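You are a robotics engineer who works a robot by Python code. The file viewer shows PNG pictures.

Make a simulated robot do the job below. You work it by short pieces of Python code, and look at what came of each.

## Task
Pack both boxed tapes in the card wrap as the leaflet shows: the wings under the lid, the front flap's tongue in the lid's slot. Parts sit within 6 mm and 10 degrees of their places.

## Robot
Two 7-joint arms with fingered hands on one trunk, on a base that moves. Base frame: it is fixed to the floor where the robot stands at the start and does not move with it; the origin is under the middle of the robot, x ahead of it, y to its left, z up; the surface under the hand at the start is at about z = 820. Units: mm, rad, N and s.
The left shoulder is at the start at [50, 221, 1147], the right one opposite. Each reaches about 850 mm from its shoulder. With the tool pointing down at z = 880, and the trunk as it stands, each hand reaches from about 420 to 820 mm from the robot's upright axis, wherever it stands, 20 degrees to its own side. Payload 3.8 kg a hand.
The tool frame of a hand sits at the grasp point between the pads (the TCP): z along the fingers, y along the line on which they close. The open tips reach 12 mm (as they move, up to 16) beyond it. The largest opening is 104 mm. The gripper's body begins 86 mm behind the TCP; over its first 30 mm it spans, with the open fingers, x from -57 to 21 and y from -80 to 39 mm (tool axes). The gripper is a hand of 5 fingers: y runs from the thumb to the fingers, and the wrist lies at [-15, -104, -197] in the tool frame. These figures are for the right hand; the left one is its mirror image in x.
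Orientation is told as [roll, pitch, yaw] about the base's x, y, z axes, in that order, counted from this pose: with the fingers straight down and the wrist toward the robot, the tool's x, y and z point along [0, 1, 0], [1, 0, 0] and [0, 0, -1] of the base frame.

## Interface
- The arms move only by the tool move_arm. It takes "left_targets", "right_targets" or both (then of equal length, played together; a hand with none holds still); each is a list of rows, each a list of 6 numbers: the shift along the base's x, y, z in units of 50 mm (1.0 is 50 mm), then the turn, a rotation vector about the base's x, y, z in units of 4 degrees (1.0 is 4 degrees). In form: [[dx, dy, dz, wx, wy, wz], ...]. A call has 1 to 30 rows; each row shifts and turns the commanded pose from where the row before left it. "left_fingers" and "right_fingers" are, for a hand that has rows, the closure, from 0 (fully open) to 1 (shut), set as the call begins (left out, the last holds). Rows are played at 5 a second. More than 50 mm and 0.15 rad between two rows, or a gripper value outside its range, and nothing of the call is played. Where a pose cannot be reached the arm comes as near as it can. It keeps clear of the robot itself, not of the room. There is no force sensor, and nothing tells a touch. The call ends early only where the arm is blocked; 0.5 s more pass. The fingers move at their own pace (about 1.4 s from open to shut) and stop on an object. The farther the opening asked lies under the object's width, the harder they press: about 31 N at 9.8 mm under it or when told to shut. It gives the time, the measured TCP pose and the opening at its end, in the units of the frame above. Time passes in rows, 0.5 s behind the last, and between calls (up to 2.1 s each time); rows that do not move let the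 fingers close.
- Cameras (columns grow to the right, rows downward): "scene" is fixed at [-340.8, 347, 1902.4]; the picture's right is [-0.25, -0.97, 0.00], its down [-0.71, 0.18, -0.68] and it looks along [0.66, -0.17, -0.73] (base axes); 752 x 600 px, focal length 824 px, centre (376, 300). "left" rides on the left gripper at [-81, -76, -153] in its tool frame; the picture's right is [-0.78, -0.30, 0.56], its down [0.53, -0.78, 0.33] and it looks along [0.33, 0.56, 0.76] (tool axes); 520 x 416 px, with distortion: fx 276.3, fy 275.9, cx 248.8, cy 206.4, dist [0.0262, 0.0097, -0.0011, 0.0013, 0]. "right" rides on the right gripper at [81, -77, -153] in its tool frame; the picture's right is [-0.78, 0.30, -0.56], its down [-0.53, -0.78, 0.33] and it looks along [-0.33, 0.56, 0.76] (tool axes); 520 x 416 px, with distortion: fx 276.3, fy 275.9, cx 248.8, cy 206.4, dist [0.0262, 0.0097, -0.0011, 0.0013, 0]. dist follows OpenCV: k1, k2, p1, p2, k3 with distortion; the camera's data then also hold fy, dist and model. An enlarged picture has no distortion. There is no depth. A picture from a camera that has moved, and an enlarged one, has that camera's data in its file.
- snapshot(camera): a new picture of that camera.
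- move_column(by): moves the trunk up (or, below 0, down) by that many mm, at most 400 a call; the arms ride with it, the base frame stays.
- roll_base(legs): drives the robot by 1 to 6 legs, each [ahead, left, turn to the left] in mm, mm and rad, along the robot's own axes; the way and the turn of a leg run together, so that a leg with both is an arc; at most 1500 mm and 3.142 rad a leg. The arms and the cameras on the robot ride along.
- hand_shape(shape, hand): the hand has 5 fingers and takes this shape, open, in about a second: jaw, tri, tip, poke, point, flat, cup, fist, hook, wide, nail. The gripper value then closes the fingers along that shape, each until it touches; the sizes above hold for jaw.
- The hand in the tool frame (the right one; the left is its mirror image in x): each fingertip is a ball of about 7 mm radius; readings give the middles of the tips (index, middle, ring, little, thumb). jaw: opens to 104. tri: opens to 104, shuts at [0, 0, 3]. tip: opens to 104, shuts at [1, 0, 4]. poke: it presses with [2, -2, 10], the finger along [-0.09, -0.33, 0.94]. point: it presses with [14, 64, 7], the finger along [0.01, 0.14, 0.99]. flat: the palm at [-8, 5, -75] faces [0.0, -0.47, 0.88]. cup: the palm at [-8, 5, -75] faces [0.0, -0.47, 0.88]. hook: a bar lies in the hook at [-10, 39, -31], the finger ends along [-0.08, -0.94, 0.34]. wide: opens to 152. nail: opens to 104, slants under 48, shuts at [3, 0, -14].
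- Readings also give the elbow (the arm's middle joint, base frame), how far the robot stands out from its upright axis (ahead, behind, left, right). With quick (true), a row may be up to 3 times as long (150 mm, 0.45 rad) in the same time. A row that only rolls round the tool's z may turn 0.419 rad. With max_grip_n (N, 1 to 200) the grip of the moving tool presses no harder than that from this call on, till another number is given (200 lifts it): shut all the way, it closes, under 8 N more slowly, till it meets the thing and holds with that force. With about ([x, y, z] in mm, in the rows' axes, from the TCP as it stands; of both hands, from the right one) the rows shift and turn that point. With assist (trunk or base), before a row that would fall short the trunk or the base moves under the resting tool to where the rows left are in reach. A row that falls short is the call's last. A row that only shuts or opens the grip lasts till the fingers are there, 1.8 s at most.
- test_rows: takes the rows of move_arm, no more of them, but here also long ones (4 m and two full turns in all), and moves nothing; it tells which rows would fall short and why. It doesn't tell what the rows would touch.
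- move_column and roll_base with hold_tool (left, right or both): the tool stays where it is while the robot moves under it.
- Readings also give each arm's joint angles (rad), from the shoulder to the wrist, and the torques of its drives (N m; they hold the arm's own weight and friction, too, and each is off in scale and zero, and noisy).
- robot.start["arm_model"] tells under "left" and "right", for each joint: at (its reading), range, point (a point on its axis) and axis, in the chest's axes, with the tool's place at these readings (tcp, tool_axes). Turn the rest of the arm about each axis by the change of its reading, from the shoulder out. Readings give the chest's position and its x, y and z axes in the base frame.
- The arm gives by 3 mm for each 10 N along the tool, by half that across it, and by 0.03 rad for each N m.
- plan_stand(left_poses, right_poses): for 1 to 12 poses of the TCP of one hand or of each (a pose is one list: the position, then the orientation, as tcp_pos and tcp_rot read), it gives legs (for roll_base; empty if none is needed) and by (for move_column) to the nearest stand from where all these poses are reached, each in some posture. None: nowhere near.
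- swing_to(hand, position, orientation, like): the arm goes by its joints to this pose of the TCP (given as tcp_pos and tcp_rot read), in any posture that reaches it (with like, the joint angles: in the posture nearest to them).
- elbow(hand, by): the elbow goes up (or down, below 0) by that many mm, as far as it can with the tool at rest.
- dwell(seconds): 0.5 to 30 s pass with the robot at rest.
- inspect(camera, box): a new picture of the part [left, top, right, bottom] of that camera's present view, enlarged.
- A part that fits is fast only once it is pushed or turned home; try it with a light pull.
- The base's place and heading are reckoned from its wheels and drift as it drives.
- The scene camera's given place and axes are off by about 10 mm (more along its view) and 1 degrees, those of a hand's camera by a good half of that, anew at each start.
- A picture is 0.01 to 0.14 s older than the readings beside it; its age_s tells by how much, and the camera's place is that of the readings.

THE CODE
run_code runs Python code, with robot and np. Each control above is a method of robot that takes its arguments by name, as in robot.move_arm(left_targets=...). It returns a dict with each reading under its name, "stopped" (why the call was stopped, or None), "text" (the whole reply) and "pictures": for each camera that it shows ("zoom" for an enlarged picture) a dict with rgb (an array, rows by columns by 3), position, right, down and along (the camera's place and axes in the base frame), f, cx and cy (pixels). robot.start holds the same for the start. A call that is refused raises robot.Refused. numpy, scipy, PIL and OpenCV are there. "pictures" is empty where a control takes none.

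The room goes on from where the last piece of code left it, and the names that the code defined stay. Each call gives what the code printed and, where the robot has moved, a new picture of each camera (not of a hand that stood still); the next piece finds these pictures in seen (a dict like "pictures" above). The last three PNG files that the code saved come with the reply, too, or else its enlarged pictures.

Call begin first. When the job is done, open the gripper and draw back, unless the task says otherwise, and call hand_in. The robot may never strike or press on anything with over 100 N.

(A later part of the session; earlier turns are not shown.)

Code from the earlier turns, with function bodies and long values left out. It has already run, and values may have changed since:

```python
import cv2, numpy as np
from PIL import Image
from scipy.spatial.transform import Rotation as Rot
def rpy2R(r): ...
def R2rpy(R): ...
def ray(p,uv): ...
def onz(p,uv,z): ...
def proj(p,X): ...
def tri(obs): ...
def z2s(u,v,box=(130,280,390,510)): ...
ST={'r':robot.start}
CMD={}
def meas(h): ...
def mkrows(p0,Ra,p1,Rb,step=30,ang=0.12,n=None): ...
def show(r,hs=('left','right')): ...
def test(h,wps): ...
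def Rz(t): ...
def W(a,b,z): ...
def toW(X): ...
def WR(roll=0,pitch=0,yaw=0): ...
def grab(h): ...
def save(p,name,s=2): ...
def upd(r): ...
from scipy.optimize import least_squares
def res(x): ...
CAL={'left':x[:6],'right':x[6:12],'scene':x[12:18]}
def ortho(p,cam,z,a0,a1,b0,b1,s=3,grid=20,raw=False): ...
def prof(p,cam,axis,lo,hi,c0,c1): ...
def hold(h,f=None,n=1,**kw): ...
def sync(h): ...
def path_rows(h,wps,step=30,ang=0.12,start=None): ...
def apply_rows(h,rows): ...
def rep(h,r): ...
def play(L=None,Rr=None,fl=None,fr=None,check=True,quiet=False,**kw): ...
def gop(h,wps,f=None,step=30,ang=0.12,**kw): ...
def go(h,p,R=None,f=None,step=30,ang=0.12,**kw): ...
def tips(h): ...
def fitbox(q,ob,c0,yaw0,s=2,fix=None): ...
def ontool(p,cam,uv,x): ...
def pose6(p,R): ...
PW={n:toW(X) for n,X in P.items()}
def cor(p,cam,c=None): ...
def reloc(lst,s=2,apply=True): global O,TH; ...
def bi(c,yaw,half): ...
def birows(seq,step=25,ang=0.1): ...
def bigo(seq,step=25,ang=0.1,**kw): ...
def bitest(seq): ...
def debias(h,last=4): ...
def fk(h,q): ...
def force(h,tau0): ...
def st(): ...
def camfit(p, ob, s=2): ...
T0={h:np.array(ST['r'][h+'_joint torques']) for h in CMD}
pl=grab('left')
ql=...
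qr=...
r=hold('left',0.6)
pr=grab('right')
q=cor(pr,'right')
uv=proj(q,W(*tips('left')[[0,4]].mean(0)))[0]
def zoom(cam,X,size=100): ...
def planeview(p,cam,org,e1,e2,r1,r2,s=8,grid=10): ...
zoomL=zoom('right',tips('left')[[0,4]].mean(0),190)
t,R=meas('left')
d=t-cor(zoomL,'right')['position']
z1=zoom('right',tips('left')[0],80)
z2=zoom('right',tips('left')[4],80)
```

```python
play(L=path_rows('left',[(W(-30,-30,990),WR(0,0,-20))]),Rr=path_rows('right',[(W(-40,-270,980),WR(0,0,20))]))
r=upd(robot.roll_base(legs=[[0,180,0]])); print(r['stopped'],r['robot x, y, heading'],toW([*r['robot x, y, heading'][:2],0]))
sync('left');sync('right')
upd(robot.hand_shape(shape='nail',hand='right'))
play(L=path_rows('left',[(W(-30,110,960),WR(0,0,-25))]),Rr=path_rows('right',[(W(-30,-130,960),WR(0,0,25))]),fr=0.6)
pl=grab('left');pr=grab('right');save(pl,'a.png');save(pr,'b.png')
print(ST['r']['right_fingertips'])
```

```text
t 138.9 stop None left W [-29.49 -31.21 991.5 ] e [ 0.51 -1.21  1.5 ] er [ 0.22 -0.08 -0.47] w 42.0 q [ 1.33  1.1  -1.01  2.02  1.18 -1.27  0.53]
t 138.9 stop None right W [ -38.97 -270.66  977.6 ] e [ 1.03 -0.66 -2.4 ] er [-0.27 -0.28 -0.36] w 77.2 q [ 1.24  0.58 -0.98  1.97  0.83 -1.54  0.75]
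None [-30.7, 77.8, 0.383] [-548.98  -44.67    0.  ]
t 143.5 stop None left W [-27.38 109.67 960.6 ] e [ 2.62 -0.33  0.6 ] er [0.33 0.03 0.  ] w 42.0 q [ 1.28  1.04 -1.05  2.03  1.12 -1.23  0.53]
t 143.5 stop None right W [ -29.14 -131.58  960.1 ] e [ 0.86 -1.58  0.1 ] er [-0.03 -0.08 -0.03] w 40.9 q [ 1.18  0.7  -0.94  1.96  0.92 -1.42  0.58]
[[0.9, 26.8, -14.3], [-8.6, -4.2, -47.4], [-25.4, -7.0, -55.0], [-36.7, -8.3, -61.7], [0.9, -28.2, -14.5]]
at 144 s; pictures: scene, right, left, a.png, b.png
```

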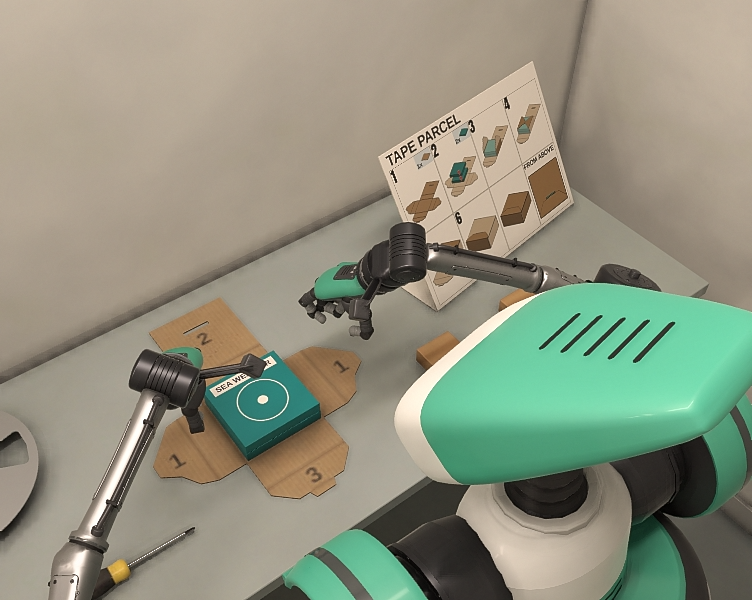

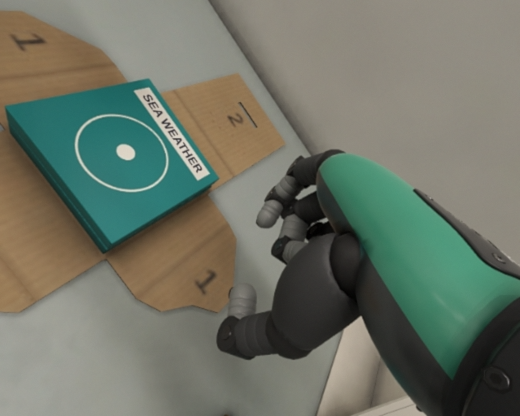

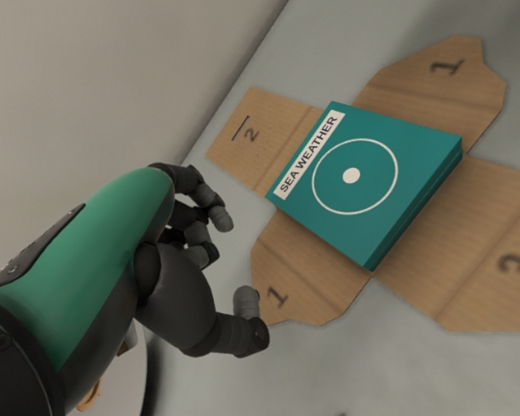

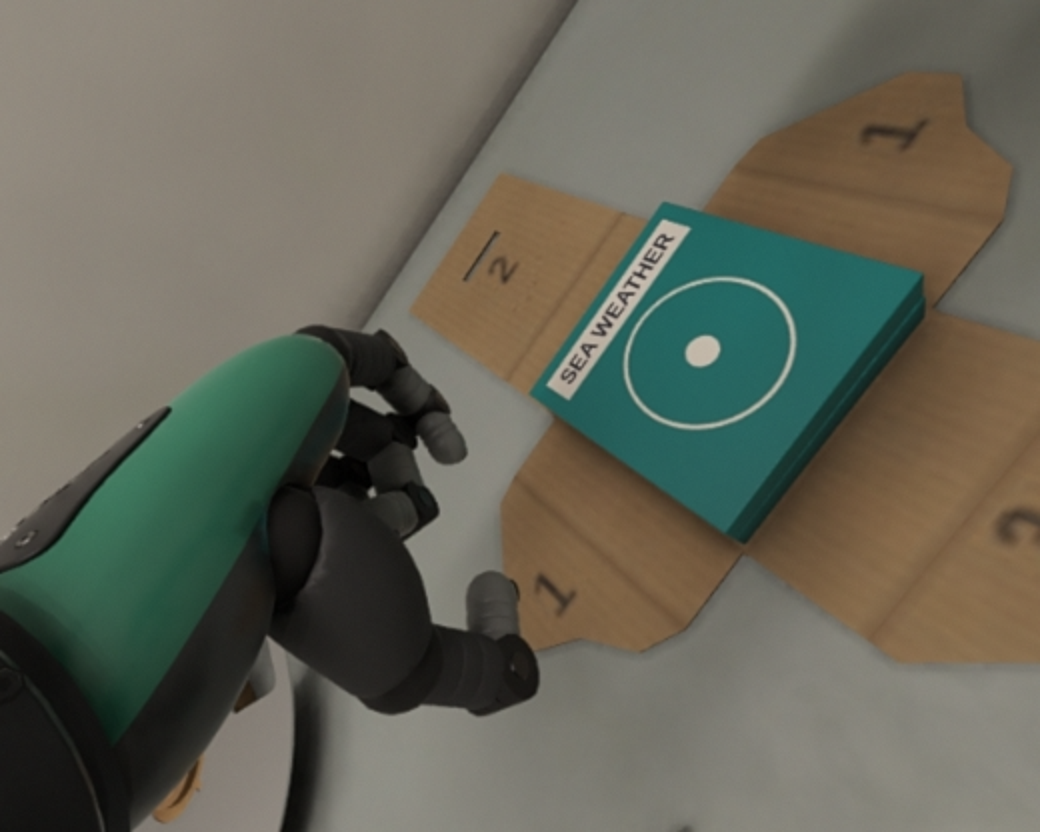

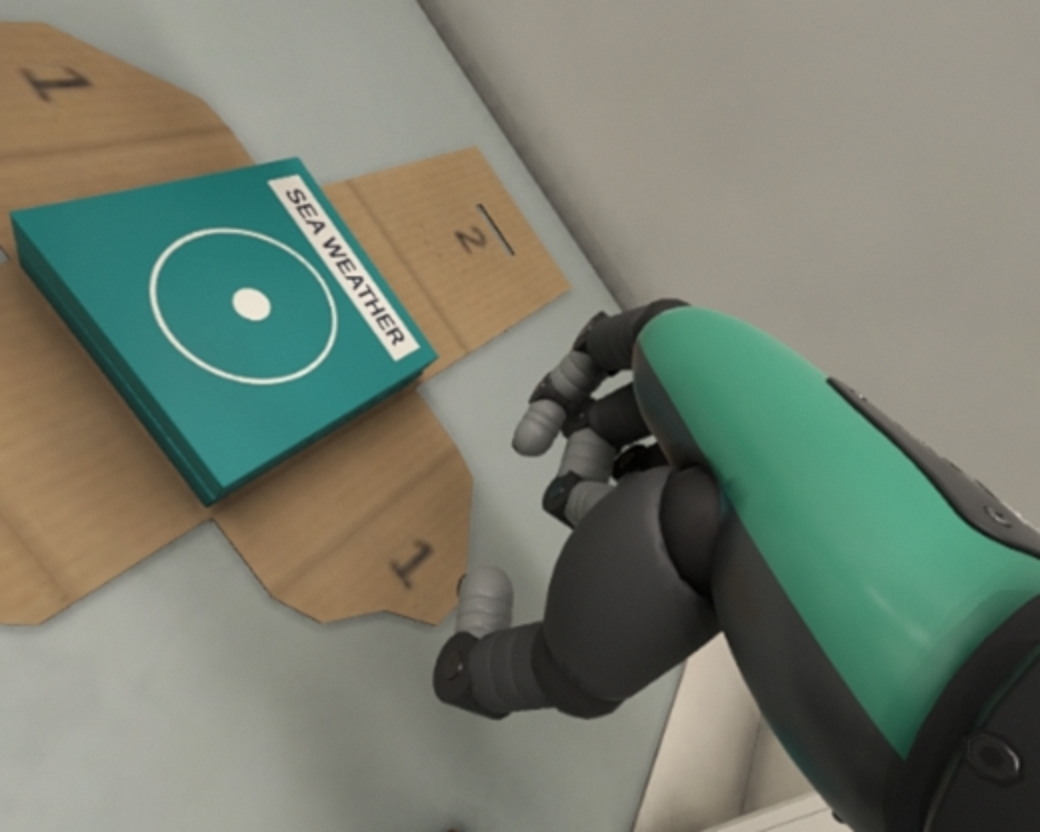

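```python
obl=dict(lidL=(411,312),lidR=(501,173),bNL=(744,553),bNR=(935,307),wR_a=(761,140),wR_b=(911,72),wR_c=(962,74),wR_e=(1011,166),wR_f=(1004,221),wL_e=(641,651),wL_f=(684,631),f_d=(898,661),wL_a=(501,500))
obr=dict(lidL=(478,147),lidR=(571,289),bNR=(213,519),bFR=(417,388),wR_f=(273,597),wR_e=(324,623),wR_d=(385,611),wR_c=(437,625),wR_a=(472,478),f_a=(38,625),wL_a=(203,101),wL_b=(44,23))
reloc([(pl,obl)],apply=False);reloc([(pr,obr)],apply=False);reloc([(pl,obl),(pr,obr)])
TB={'right':np.array([1,-28.3,-14.5]),'left':np.array([-1,-28.3,-14.5])}
IX={'right':np.array([1,27.3,-14.]),'left':np.array([-1,27.3,-14.])}
def at(pt,X,R): return (W(*X)-R@pt,R)
Rr_=WR(0,-8,90); Rl_=WR(-20,0,0)
play(L=path_rows('left',[at((TB['left']+IX['left'])/2,(3,45,885),Rl_)]),Rr=path_rows('right',[at(TB['right'],(3,-207,900),Rr_),at(TB['right'],(3,-207,840),Rr_)],step=20))
print(tips('left')[[0,4]],tips('right')[[0,4]])
```

```text
drift [ 1.63 -0.39] -0.2089369191435511 res [-0.64 -0.12  0.41  0.02 -0.34  0.07 -0.58  0.22 -0.64 -0.2   0.29  0.08  0.27  0.47  1.46  0.11 -0.85 -1.3  -0.51  0.46  0.55 -1.56  0.09  0.4  -0.28  1.46]
drift [ 0.45 -0.24] -0.3634065770278914 res [-1.13 -0.3   0.3  -0.5  -0.72 -0.49 -0.01  0.67  0.75  0.28 -0.83  0.4   0.49  0.14 -0.24  0.87  0.64 -0.27  0.34 -0.44  0.73 -0.47 -0.15 -0.16]
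drift [ 1.01 -0.24] -0.3040337864256169 res [-0.51 -0.07  0.65  0.07 -0.28  0.74 -0.16  0.9  -0.22  0.09  0.92  0.43  0.96  0.88  2.12  0.7  -0.26 -0.64 -0.57  1.04  0.51 -0.93  0.17  1.38 -0.27  1.76
 -0.98 -0.38  0.46 -0.64  0.06 -0.62  0.38  0.56  1.51  0.04 -0.11  0.13  1.1  -0.14  0.31  0.56  1.04 -0.46  1.55 -0.65  1.11 -0.39  0.35  0.03]
t 146.6 stop None left W [  2.69  39.5  869.7 ] e [-0.81 -1.56 -1.57] er [ 0.4  -0.06 -0.06] w 42.0 q [ 1.08  0.85 -1.11  1.9   0.79 -1.05  1.15]
t 146.6 stop None right W [   4.67 -175.11  829.4 ] e [ 0.67  1.85 -0.18] er [0.14 0.11 0.03] w 41.6 q [ 1.06  0.58 -0.87  1.22  1.7  -1.33 -1.23]
[[ 29.48  43.18 882.21]
 [-25.93  43.98 884.54]] [[   3.7  -149.7   847.38]
 [   2.51 -205.94  840.15]]
at 147 s; pictures: scene, right, left
```

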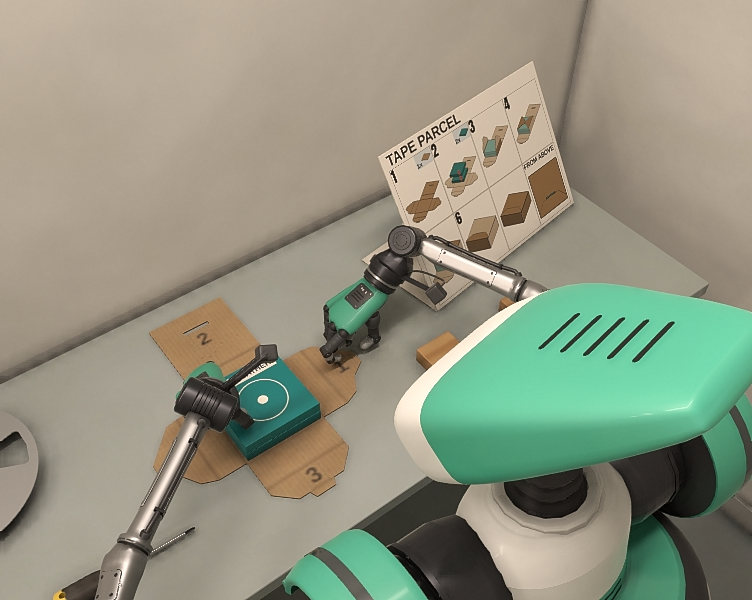

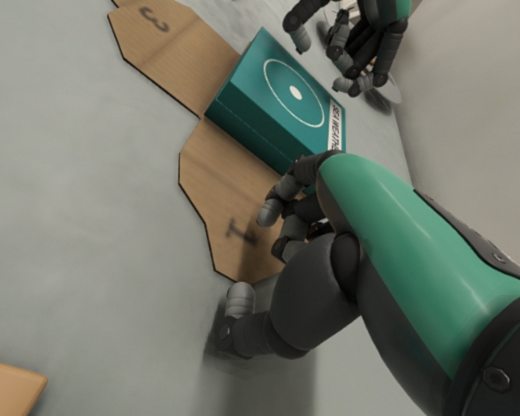

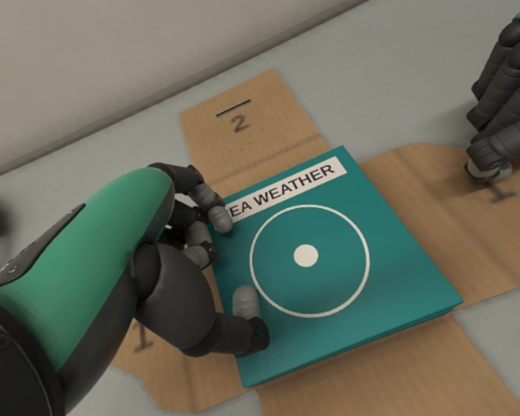

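```python
def tare(h): T0[h]=np.array(ST['r'][h+'_joint torques'])
def mv(h,pt,X,R,step=10,ang=0.1,**kw):
    kw.setdefault('quiet',True)
    r=gop(h,[at(pt,X,R)],step=step,ang=ang,**kw)
    p,Rm=meas(h); e=toW(p)-toW(CMD[h][0]); ft=r[h+'_fingertips']
    print(h,np.array(X),'e',e,'F',force(h,T0[h]),'ix',ft[0],'th',ft[4],'w',r[h+'_gripper_width']); return r
ML=(TB['left']+IX['left'])/2
mv('left',ML,(3,45,872),Rl_); tare('left')
for z in(868,865,862,860): mv('left',ML,(3,45,z),Rl_)
mv('right',TB['right'],(3,-207,831),Rr_); tare('right')
for z in(828,826,824,822): mv('right',TB['right'],(3,-207,z),Rr_)
zoom('right',(3,-200,820),110);
```

```text
left [  3  45 872] e [ 0.84 -2.26 -0.47] F [10.97 -3.67 -5.61] ix [-0.7, 26.8, -13.0] th [-0.8, -28.6, -15.5] w 41.9
left [  3  45 868] e [ 0.14 -1.1   3.53] F [ 0.74 -0.8  -4.37] ix [-1.4, 29.0, -14.6] th [-0.8, -28.6, -15.5] w 42.7
left [  3  45 865] e [ 0.29 -1.27  6.43] F [-0.86 -0.74 -6.2 ] ix [-1.4, 29.0, -14.6] th [-1.9, -29.5, -16.2] w 41.7
left [  3  45 862] e [ 0.02 -1.37  7.53] F [  0.31  -1.8  -13.67] ix [-1.4, 29.0, -14.6] th [-1.9, -29.5, -16.2] w 41.1
left [  3  45 860] e [-0.15 -1.52  9.53] F [ -2.    -1.04 -15.37] ix [-1.4, 29.0, -14.6] th [-2.2, -28.8, -15.4] w 41.3
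right [   3 -207  831] e [2.11 0.37 0.22] F [ -6.34 -17.36   5.9 ] ix [1.0, 27.7, -14.2] th [2.2, -29.0, -15.0] w 41.6
right [   3 -207  828] e [ 1.21 -0.99  0.32] F [-0.43  0.4  -0.13] ix [1.0, 27.7, -14.2] th [2.2, -29.0, -15.0] w 41.6
right [   3 -207  826] e [0.83 0.16 2.12] F [-2.16 -1.33 -0.84] ix [1.0, 27.7, -14.2] th [0.4, -28.5, -15.0] w 41.5
right [   3 -207  824] e [0.46 0.31 3.72] F [-2.04 -0.51 -3.82] ix [1.0, 27.7, -14.2] th [0.4, -28.5, -15.0] w 43.0
right [   3 -207  822] e [0.64 0.23 5.82] F [-2.22  0.14 -7.6 ] ix [1.0, 27.7, -14.2] th [0.4, -28.5, -15.0] w 41.8
at 154 s; pictures: scene, right, left, 245_zoom.png
```

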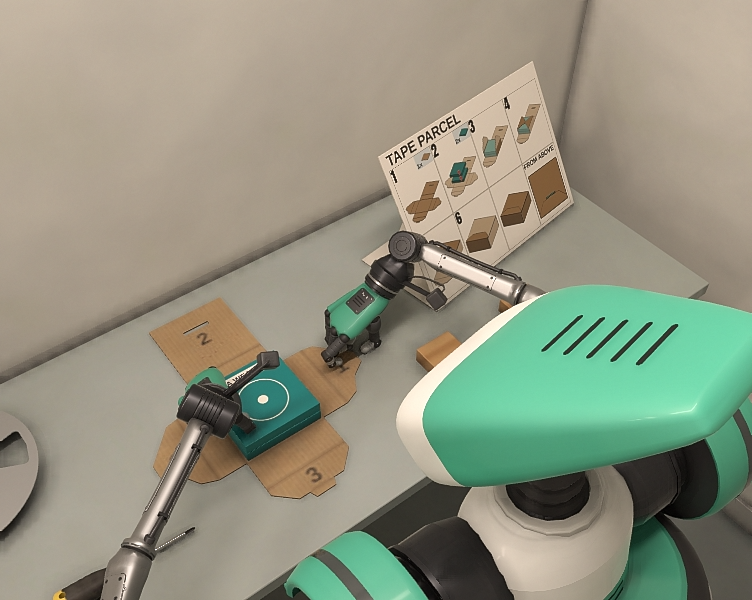

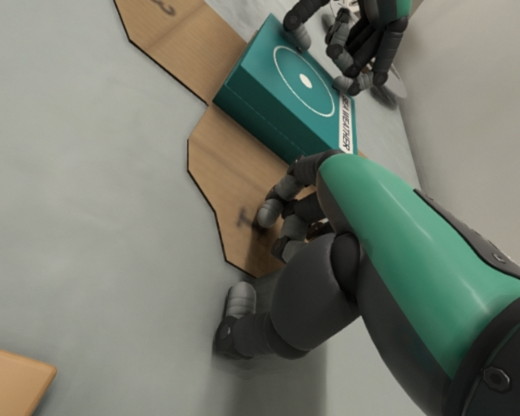

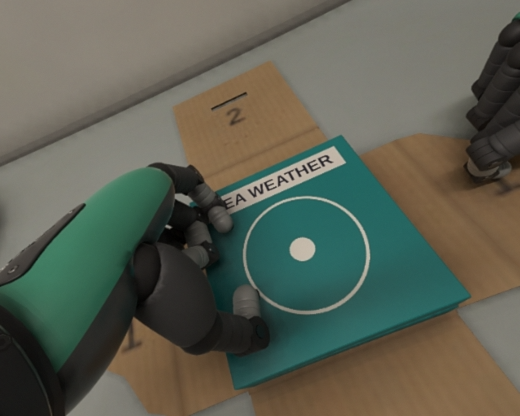

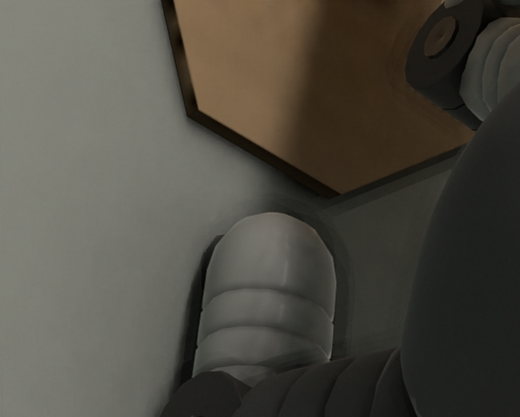

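```python
DZ=4.4
CAL['right'][:3]-=DZ*np.array([-.56,.33,.76]); CAL['left'][:3]-=DZ*np.array([.56,.33,.76]); CAL['scene'][:3]+=DZ*np.array([0,-.6815,-.7318])
for n in PW: PW[n]=PW[n]+[0,0,DZ]
ZT,ZC,ZB=819.8,822.5,860.9
mv('left',ML,(3,45,864),Rl_)
mv('right',TB['right'],(4,-207,825),Rr_)
for b in(-201,-197,-193,-190):
    mv('right',TB['right'],(4,b,825),Rr_,step=2)
    if b in(-197,-193,-190): zoom('right',(3,-195,822),110)
```

```text
left [  3  45 864] e [ 1.57 -2.35  7.73] F [-5.3   1.34 -8.73] ix [-1.3, 28.3, -13.8] th [-0.3, -28.7, -14.5] w 43.3
right [   4 -207  825] e [-0.02  0.52  3.32] F [-0.74  0.1  -4.52] ix [1.0, 27.7, -14.2] th [1.9, -28.9, -15.6] w 41.9
right [   4 -201  825] e [-0.57 -0.36  2.12] F [-1.27  1.57 -4.02] ix [1.0, 27.7, -14.2] th [1.0, -27.9, -14.6] w 42.0
right [   4 -197  825] e [ 0.19 -1.53  1.62] F [-0.69  1.72 -3.2 ] ix [1.0, 27.7, -14.2] th [1.0, -27.9, -14.6] w 41.9
right [   4 -193  825] e [ 0.92 -2.26  2.32] F [-0.67  2.07 -2.83] ix [1.0, 27.7, -14.2] th [2.0, -29.1, -15.3] w 41.9
right [   4 -190  825] e [ 0.09 -3.38  3.72] F [ 0.26  7.25 -5.07] ix [1.0, 27.7, -14.2] th [1.3, -29.1, -14.9] w 41.9
at 159 s; pictures: scene, right, 256_zoom.png, 260_zoom.png, 264_zoom.png
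```

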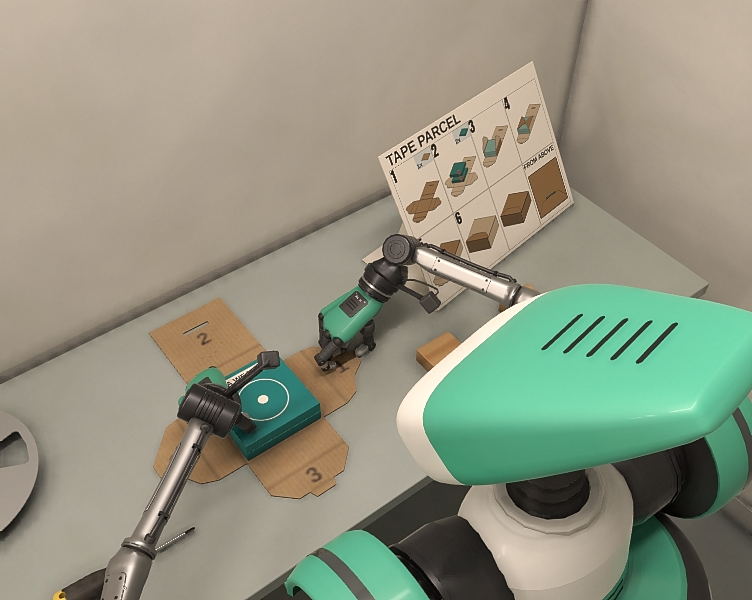

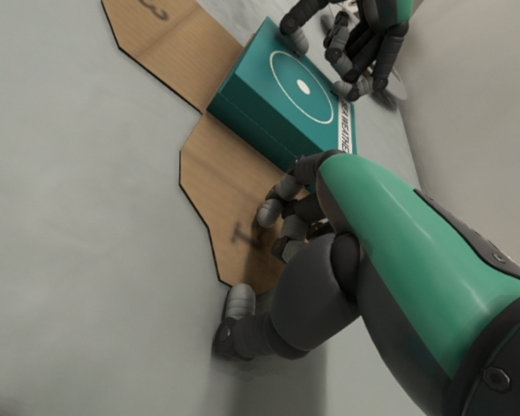

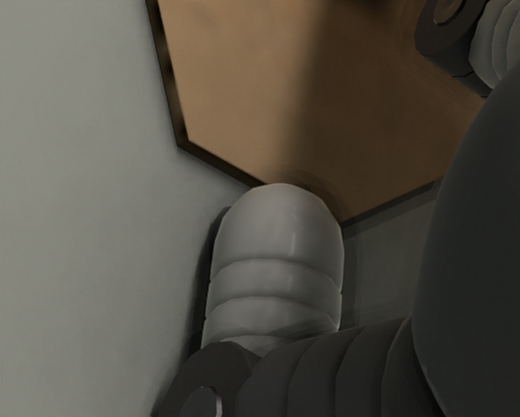

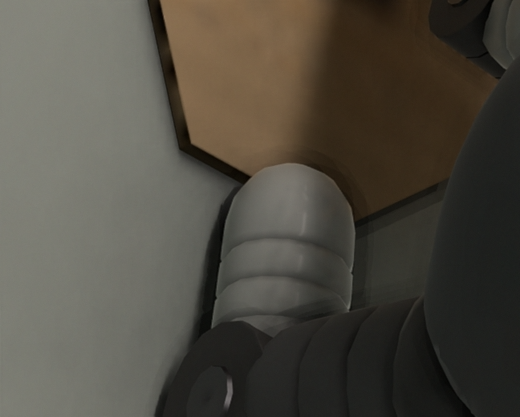

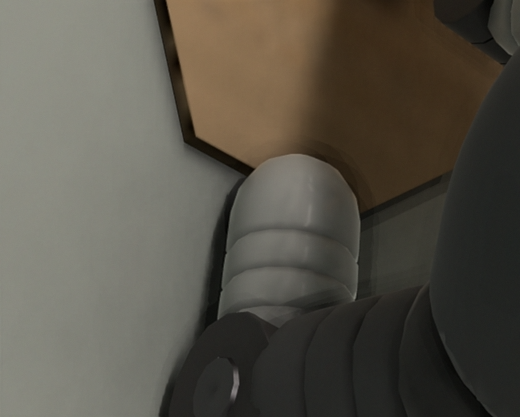

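```python
mv('right',TB['right'],(4,-191,832),Rr_,step=2); zoom('right',(3,-185,828),160)
mv('right',TB['right'],(4,-190,842),Rr_,step=2); zoom('right',(3,-185,835),160)
zoom('left',(3,-160,830),160);
```

```text
right [   4 -191  832] e [ 1.   -3.31 -1.18] F [-0.12  5.84 -0.05] ix [1.0, 27.7, -14.2] th [1.7, -28.9, -14.8] w 42.0
right [   4 -190  842] e [ 0.06 -2.94  1.22] F [-0.84  6.17 -0.12] ix [1.0, 27.7, -14.2] th [3.8, -28.8, -15.6] w 42.5
at 162 s; pictures: scene, right, 269_zoom.png, 273_zoom.png, 275_zoom.png
```

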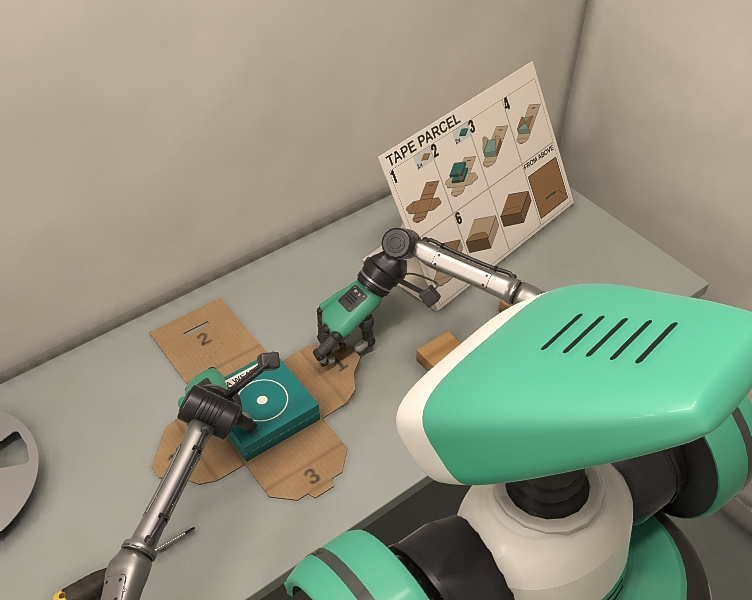

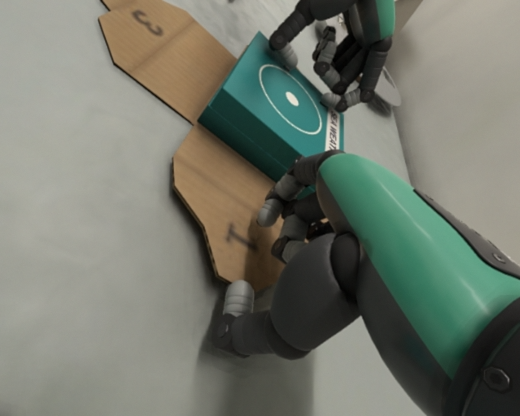

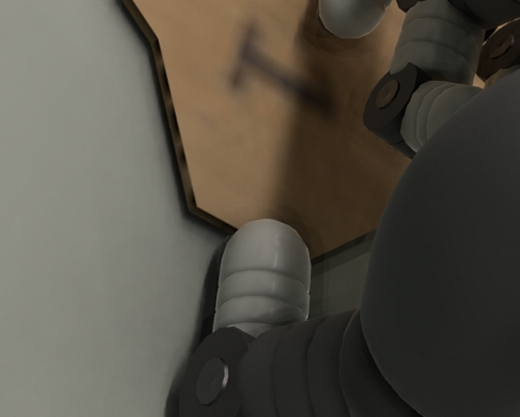

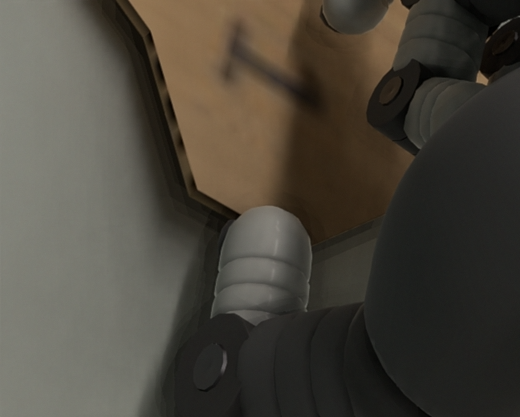

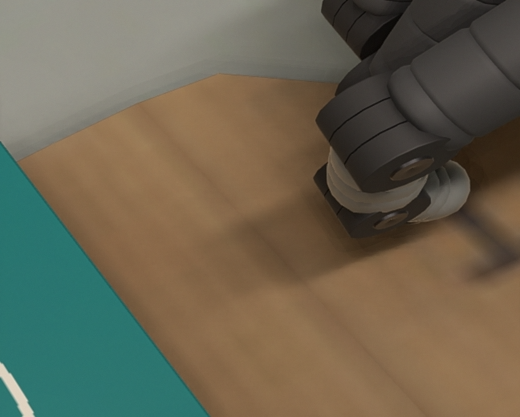

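```python
def arcR(th,r=117.2,hb=-72.5,pit=None):
    t=np.radians(th); pit=-8+(th-7.6)*0.6 if pit is None else pit
    tip=np.array([4,hb-r*np.cos(t),821.2+r*np.sin(t)])
    off=Rot.from_euler('x',-np.radians(pit+8)).apply([0,-3.5,6.5])
    return tip+off,WR(0,pit,90)
print(arcR(7.6)[0])
for th in(15,25,35,45):
    X,R=arcR(th); mv('right',TB['right'],X,R,step=4)
zoom('right',X+[0,20,-10],220); zoom('scene',(0,-60,840),250);
```

```text
[   4.   -192.17  843.2 ]
right [   4.   -188.69  858.29] e [ 1.22  1.7  -0.47] F [ 1.47  1.12 -0.54] ix [1.0, 27.7, -14.2] th [1.7, -26.9, -16.4] w 42.4
right [   4.   -180.98  877.76] e [1.   0.35 1.13] F [ 3.28  2.42 -1.25] ix [1.0, 27.7, -14.2] th [1.2, -28.4, -15.0] w 41.6
right [   4.   -170.02  895.65] e [0.94 1.84 1.25] F [ 1.54  0.92 -0.71] ix [1.0, 27.7, -14.2] th [1.2, -28.4, -15.0] w 41.6
right [   4.   -156.13  911.42] e [0.04 0.72 1.18] F [ 2.84  2.02 -0.63] ix [1.0, 27.7, -14.2] th [1.2, -28.4, -15.0] w 41.6
at 168 s; pictures: scene, right, 286_zoom.png, 288_zoom.png
```

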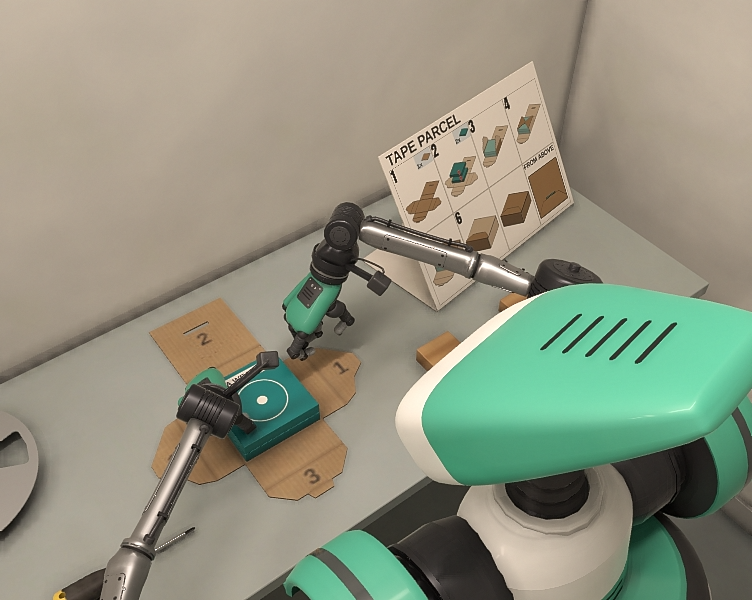

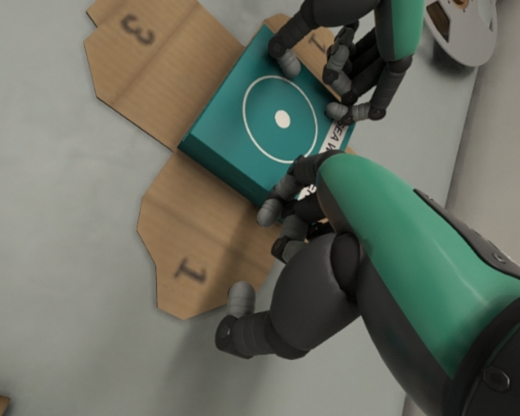

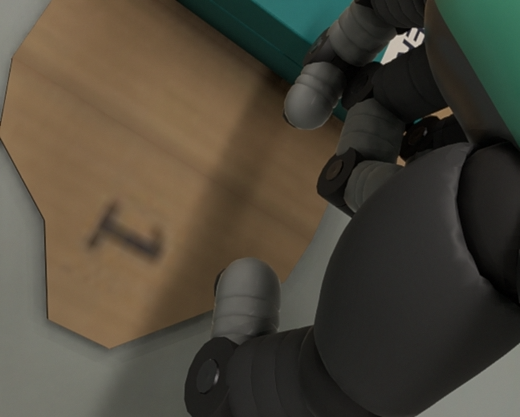

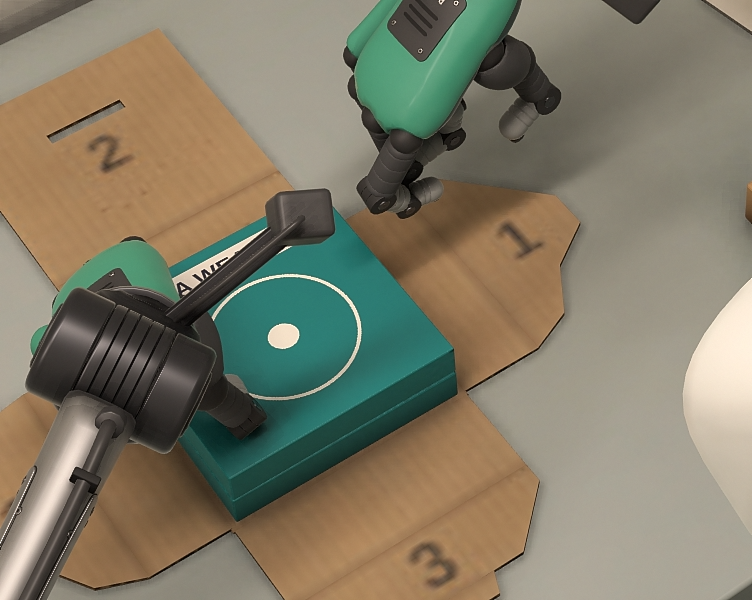

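```python
# wrap model, in wrap coordinates (same numbers as the first W frame); hinge at mid thickness
TK=2.7; ZM=ZC-TK/2
WP=dict(da=0.,db=0.,yaw=0.,R1=0.,R2=0.,L1=0.,L2=0.,B1=0.,B2=0.,F1=0.,F2=0.,F3=0.)
CH={'R':((0,-1),74.3,[47.7]),'L':((0,1),68.5,[47.7]),'B':((1,0),73.9,[51.4]),'F':((-1,0),67.6,[55.1,41.7])}
def w2W(X,wp=None):
    wp=wp or WP; c=np.array([3.2,-2.9,0]); return Rz(np.radians(wp['yaw']))@(np.array(X,float)-c)+c+[wp['da'],wp['db'],0]
def fold(a,b,h=TK/2,wp=None,side=None):
    # flat point (a,b), h over mid-plane (+ is the inner, printed face) -> W
    wp=wp or WP
    if side is None:
        side='R' if b<-75.6 else 'L' if b>69.2 else 'B' if a>74 else 'F' if a<-67.7 else None
    if side is None: return w2W([a,b,ZM+h],wp)
    d,s0,Ls=CH[side]; d=np.array([*d,0.]); X=np.array([a,b,0.]); s=X@d-s0; pos=X-d*s+[0,0,ZM]; th=0; up=np.array([0,0,1.])
    for i,Lg in enumerate(Ls+[1e9]):
        th+=np.radians(wp[side+str(i+1)]); l=min(s,Lg) if s>Lg+.2 else s
        pos=pos+l*(d*np.cos(th)+up*np.sin(th)); s-=l
        if s<=1e-6: break
    return w2W(pos+h*(-d*np.sin(th)+up*np.cos(th)),wp)
OUT=[(72.3,-74.3),(72.3,-122),(68.6,-142),(14.7,-191.3),(-8.7,-191.3),(-26.2,-165),(-54.6,-147.5),(-65.6,-122),(-65.6,-74.3),(-67.6,-74.3),(-122.7,-74.3),(-134.4,-74.3),(-164.4,-43.3),(-164.4,-25),(-176.8,-19.8),(-176.8,14),(-164.4,19),(-164.4,37.4),(-134.4,68.3),(-122.7,68.3),(-67.6,68.3),(-65.8,68.5),(-65.8,116.2),(-55.4,141.3),(-27,158.5),(-9,185.2),(14.6,185.2),(68.2,135.8),(72.2,116.2),(72.2,68.5),(73.9,68.5),(125.3,68.5),(265,68.5),(265,-73.5),(125.3,-73.5),(73.9,-74),(72.3,-74.3)]
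SLOT=[(228,21.6),(228,-26.2),(220.5,-26.2),(220.5,21.6),(228,21.6)]
CREA=[[(72.3,-122),(-65.6,-122)],[(72.2,116.2),(-65.8,116.2)],[(125.3,68.5),(125.3,-73.5)],[(-122.7,68.3),(-122.7,-74.3)],[(-164.4,19),(-164.4,-25)]]
FP={n:tuple(PW[n][:2]) for n in PW if n[0] in 'bflstw' and n!='sd'}
FP.update(wR_cF=(72.3,-122),wR_f=(-65.6,-122),wL_cF=(72.2,116.2),wL_f=(-65.8,116.2),l_cL=(125.3,68.5),l_cR=(125.3,-73.5),f_cL=(-122.7,68.3),f_cR=(-122.7,-74.3),slotNL=(220.5,21.6),slotNR=(220.5,-26.2),slotFL=(228,21.6),slotFR=(228,-26.2),lidL=(265,68.5),lidR=(265,-73.5),bFL=(72.2,68.6),bFR=(72.3,-74.8),bNL=(-66,68.6),bNR=(-65.7,-74.8),t_a=(-164.4,-25),t_d=(-164.4,19),t_b=(-176.8,-19.8),t_c=(-176.8,14),f_b=(-164.4,-43.3),f_c=(-164.4,37.4))
def overlay(p,name,wp=None,s=1,h=TK/2,extra=()):
    q=cor(p,p['hand']); im=np.array(Image.fromarray(p['rgb']).resize((p['rgb'].shape[1]*s,p['rgb'].shape[0]*s),Image.BICUBIC))
    for poly in [OUT,SLOT]+CREA:
        uv=proj(q,[W(*fold(a,b,h,wp)) for a,b in poly])*s
        cv2.polylines(im,[np.round(uv*16).astype(np.int32)],False,(255,0,255),1,cv2.LINE_AA,4)
    for X in extra:
        u,v=proj(q,W(*X))[0]*s; cv2.circle(im,(int(u),int(v)),3,(255,255,0),-1)
    Image.fromarray(im).save(name)
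def fitwrap(lst,free,apply=True):
    def f(x):
        wp=dict(WP); wp.update(zip(free,x)); out=[]
        for p,s,ob in lst:
            q=cor(p,p['hand'])
            for n,uv in ob.items():
                hh=-TK/2 if n.endswith('-') else TK/2
                X=W(*fold(*FP[n.rstrip('-')],hh,wp)); k=np.linalg.norm(X-q['position'])/q['f']
                out+=list((proj(q,X)[0]-np.array(uv)/s)*k)
        return out
    so=least_squares(f,[WP[k] for k in free]); print(dict(zip(free,np.round(so.x,1).tolist())),'res mm',np.round(so.fun,1))
    if apply: WP.update(zip(free,so.x))
def sz(box):
    z=robot.inspect(camera='scene',box=box)['pictures']['zoom']; z['hand']='scene'; return z
Z=sz([135,290,385,505])
overlay(Z,'a.png')
```

```text
at 168 s; pictures: a.png
```

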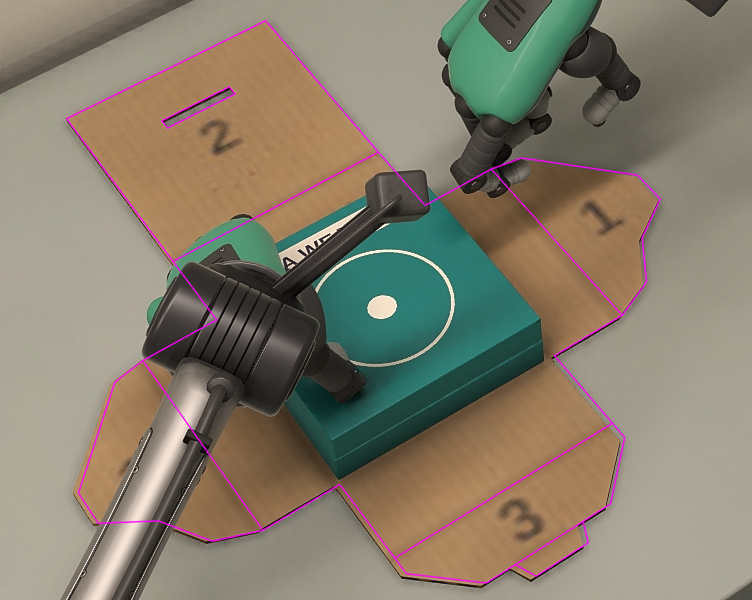

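```python
fitwrap([(Z,1,dict(lidR=(263,20),lidL=(65,119),wR_b=(637,176),wR_c=(657,201),wR_e=(642,284),wR_f=(619,317),bNR=(551,356),bNL=(335,486),f_a=(619,441),f_b=(605,507),t_c=(531,580),f_d=(401,577),wL_b=(73,494),wL_c=(93,524)))],['da','db','yaw','R1'])
WP['R1']=0
tipR=fold(3,-191.3); print(tipR)
mv('left',ML,(3,45,858),Rl_)
Rs=WR(0,-6,90+WP['yaw'])
gop('right',[at(TB['right'],(tipR[0],-207,880),Rs),at(TB['right'],(tipR[0],-207,833),Rs)],step=15,quiet=True); tare('right')
mv('right',TB['right'],(tipR[0],-205,825),Rs,step=4)
mv('right',TB['right'],(tipR[0],tipR[1]-4,825),Rs,step=3); z1=zoom('scene',tipR+[0,0,8],64)
mv('right',TB['right'],(tipR[0],tipR[1]+1.5,825),Rs,step=2); z2=zoom('scene',tipR+[0,0,8],64)
mv('right',TB['right'],(tipR[0],tipR[1]+1.5,835),Rs,step=2); z3=zoom('scene',tipR+[0,0,8],64)
```

```text
{'da': 0.0, 'db': 2.5, 'yaw': -0.3, 'R1': 0.4} res mm [ 0.6  0.8 -0.6 -0.2 -0.8  0.1  0.3 -0.3  0.8  0.  -0.4  0.3  0.1  1.  -0.4  0.3  0.5 -0.6  0.2 -0.1 -0.4 -0.5  0.1 -0.6  0.1 -0.3 -0.1  0. ]
[   2.04 -188.83  822.5 ]
left [  3  45 858] e [ 0.42 -1.98 12.23] F [ -2.64  -0.4  -17.15] ix [-1.7, 28.0, -14.1] th [-2.2, -29.1, -15.2] w 42.2
right [   2.04 -205.    825.  ] e [0.34 0.61 2.66] F [ 0.33  0.3  -2.97] ix [1.0, 27.7, -14.2] th [1.2, -28.4, -15.0] w 42.4
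right [   2.04 -192.83  825.  ] e [ 1.72 -1.62  2.66] F [-1.38  0.76 -2.59] ix [1.0, 27.7, -14.2] th [0.7, -29.1, -14.5] w 41.6
right [   2.04 -187.33  825.  ] e [ 2.33 -5.42  2.46] F [-1.13  7.41 -5.48] ix [1.0, 27.7, -14.2] th [0.9, -30.3, -14.3] w 41.8
right [   2.04 -187.33  835.  ] e [ 2.56 -4.87  0.96] F [-2.94  8.59  0.29] ix [1.0, 27.7, -14.2] th [1.4, -29.4, -14.2] w 42.1
at 175 s; pictures: scene, right, 300_zoom.png, 304_zoom.png, 308_zoom.png
```

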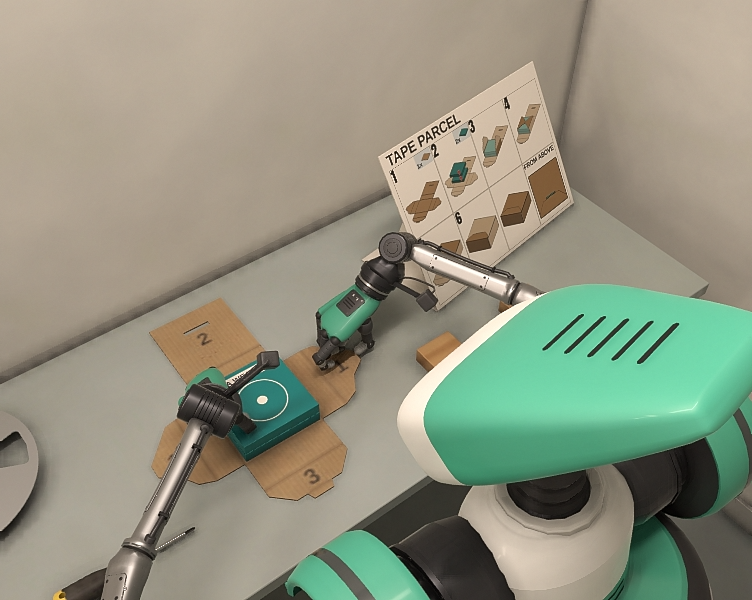

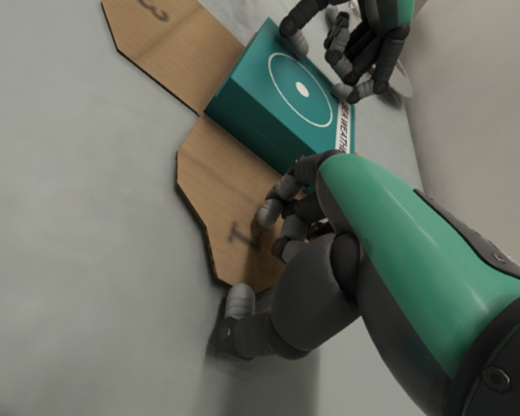

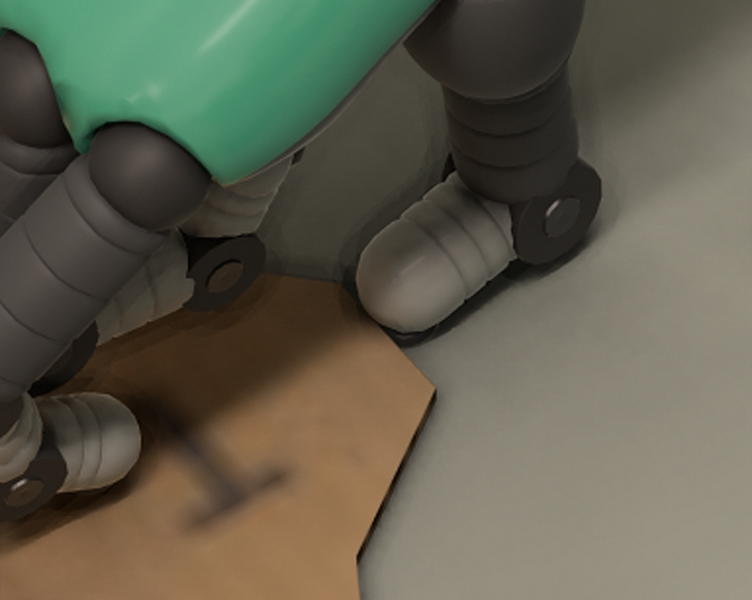

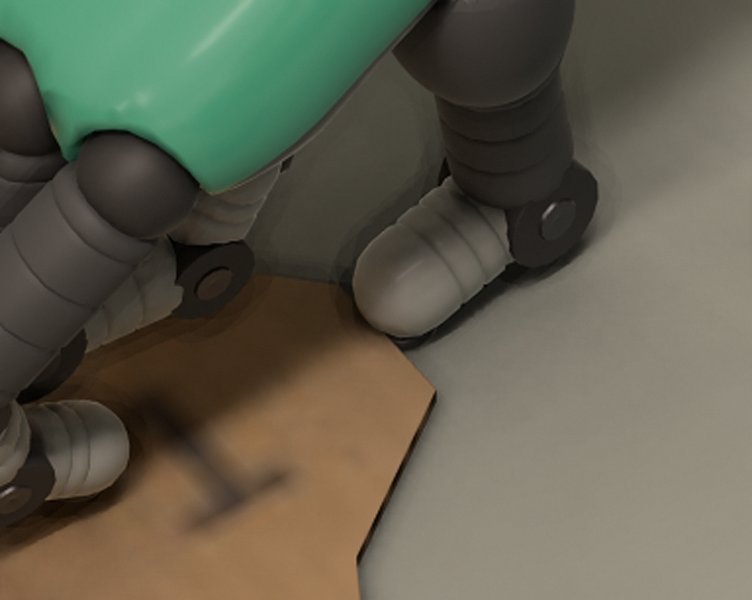

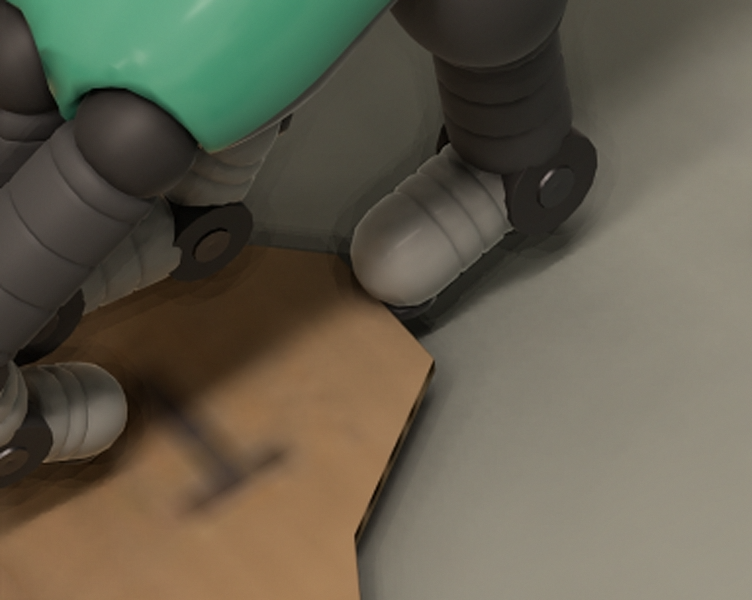

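```python
CP={h:TB[h]+[0,5,7] for h in TB}
def arc2(ph,itf=7.5):
    t=np.radians(ph); r=69.3-itf
    return np.array([tipR[0],-119.5-r*np.cos(t),821.2+r*np.sin(t)]),WR(0,-6+0.15*ph,90+WP['yaw'])
for ph in(12,18,25,32):
    X,R=arc2(ph); mv('right',CP['right'],X,R,step=2.5)
zoom('scene',X+[0,20,-10],125);
```

```text
right [   2.04 -179.95  834.05] e [ 0.99 -5.8  -0.18] F [-2.77 10.6  -0.45] ix [1.0, 27.7, -14.2] th [3.3, -28.1, -15.1] w 41.8
right [   2.04 -178.28  840.3 ] e [ 2.14 -7.22  0.95] F [-1.95 10.82 -1.22] ix [1.0, 27.7, -14.2] th [3.1, -28.5, -15.3] w 42.4
right [   2.04 -175.51  847.32] e [ 1.69 -5.55  1.56] F [-1.93 10.   -1.78] ix [1.0, 27.7, -14.2] th [4.2, -28.6, -15.0] w 42.4
right [   2.04 -171.91  853.95] e [ 1.48 -4.38  2.56] F [-1.47 10.82 -3.31] ix [1.0, 27.7, -14.2] th [2.7, -27.4, -14.2] w 42.4
at 179 s; pictures: scene, right, 319_zoom.png
```

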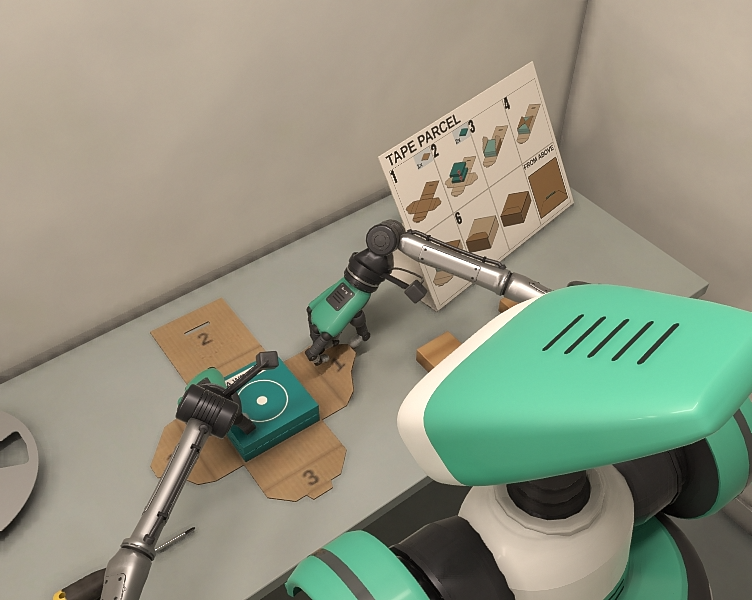

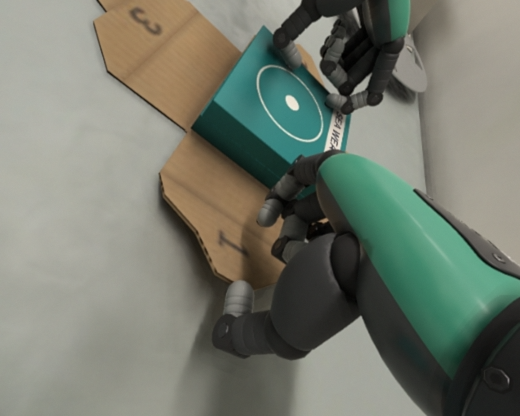

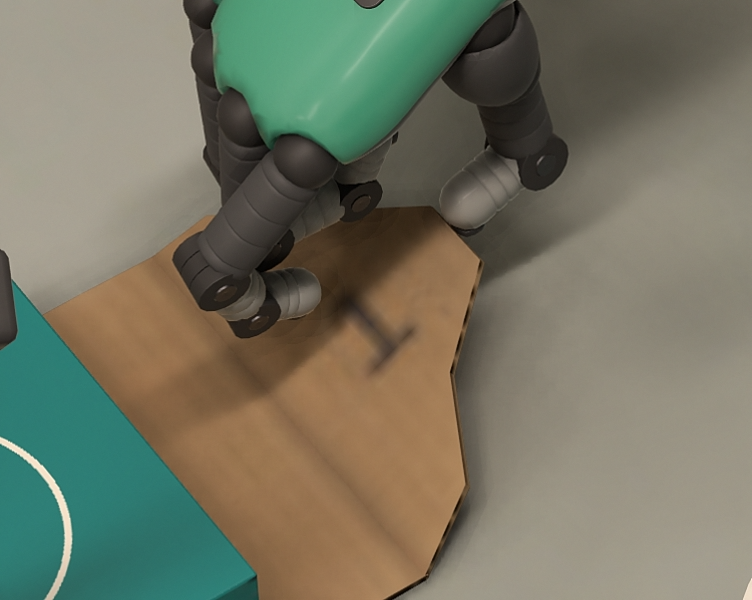

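```python
for ph in(40,48,56,63,70):
    X,R=arc2(ph,7.5); mv('right',CP['right'],X,R,step=2.5)
zoom('scene',X+[0,10,-20],125);
```

```text
right [   2.04 -166.84  860.92] e [ 0.39 -2.64  2.78] F [-0.8  8.  -4.3] ix [1.0, 27.7, -14.2] th [4.1, -27.9, -15.3] w 41.7
right [   2.04 -160.85  867.13] e [ 0.19 -2.52  2.56] F [ 2.23  7.   -3.42] ix [1.0, 27.7, -14.2] th [2.0, -29.5, -15.7] w 42.7
right [   2.04 -154.06  872.43] e [ 0.4  -3.26  3.13] F [ 1.72  5.3  -4.47] ix [1.0, 27.7, -14.2] th [2.0, -29.5, -15.7] w 42.2
right [   2.04 -147.56  876.26] e [ 1.07 -1.85  3.42] F [ 3.8   6.75 -4.87] ix [1.0, 27.7, -14.2] th [2.5, -29.1, -15.5] w 41.8
right [   2.04 -140.64  879.27] e [-1.85 -1.4   4.23] F [ 3.63  6.86 -6.7 ] ix [1.0, 27.7, -14.2] th [1.7, -29.6, -15.3] w 41.9
at 185 s; pictures: scene, right, 332_zoom.png
```

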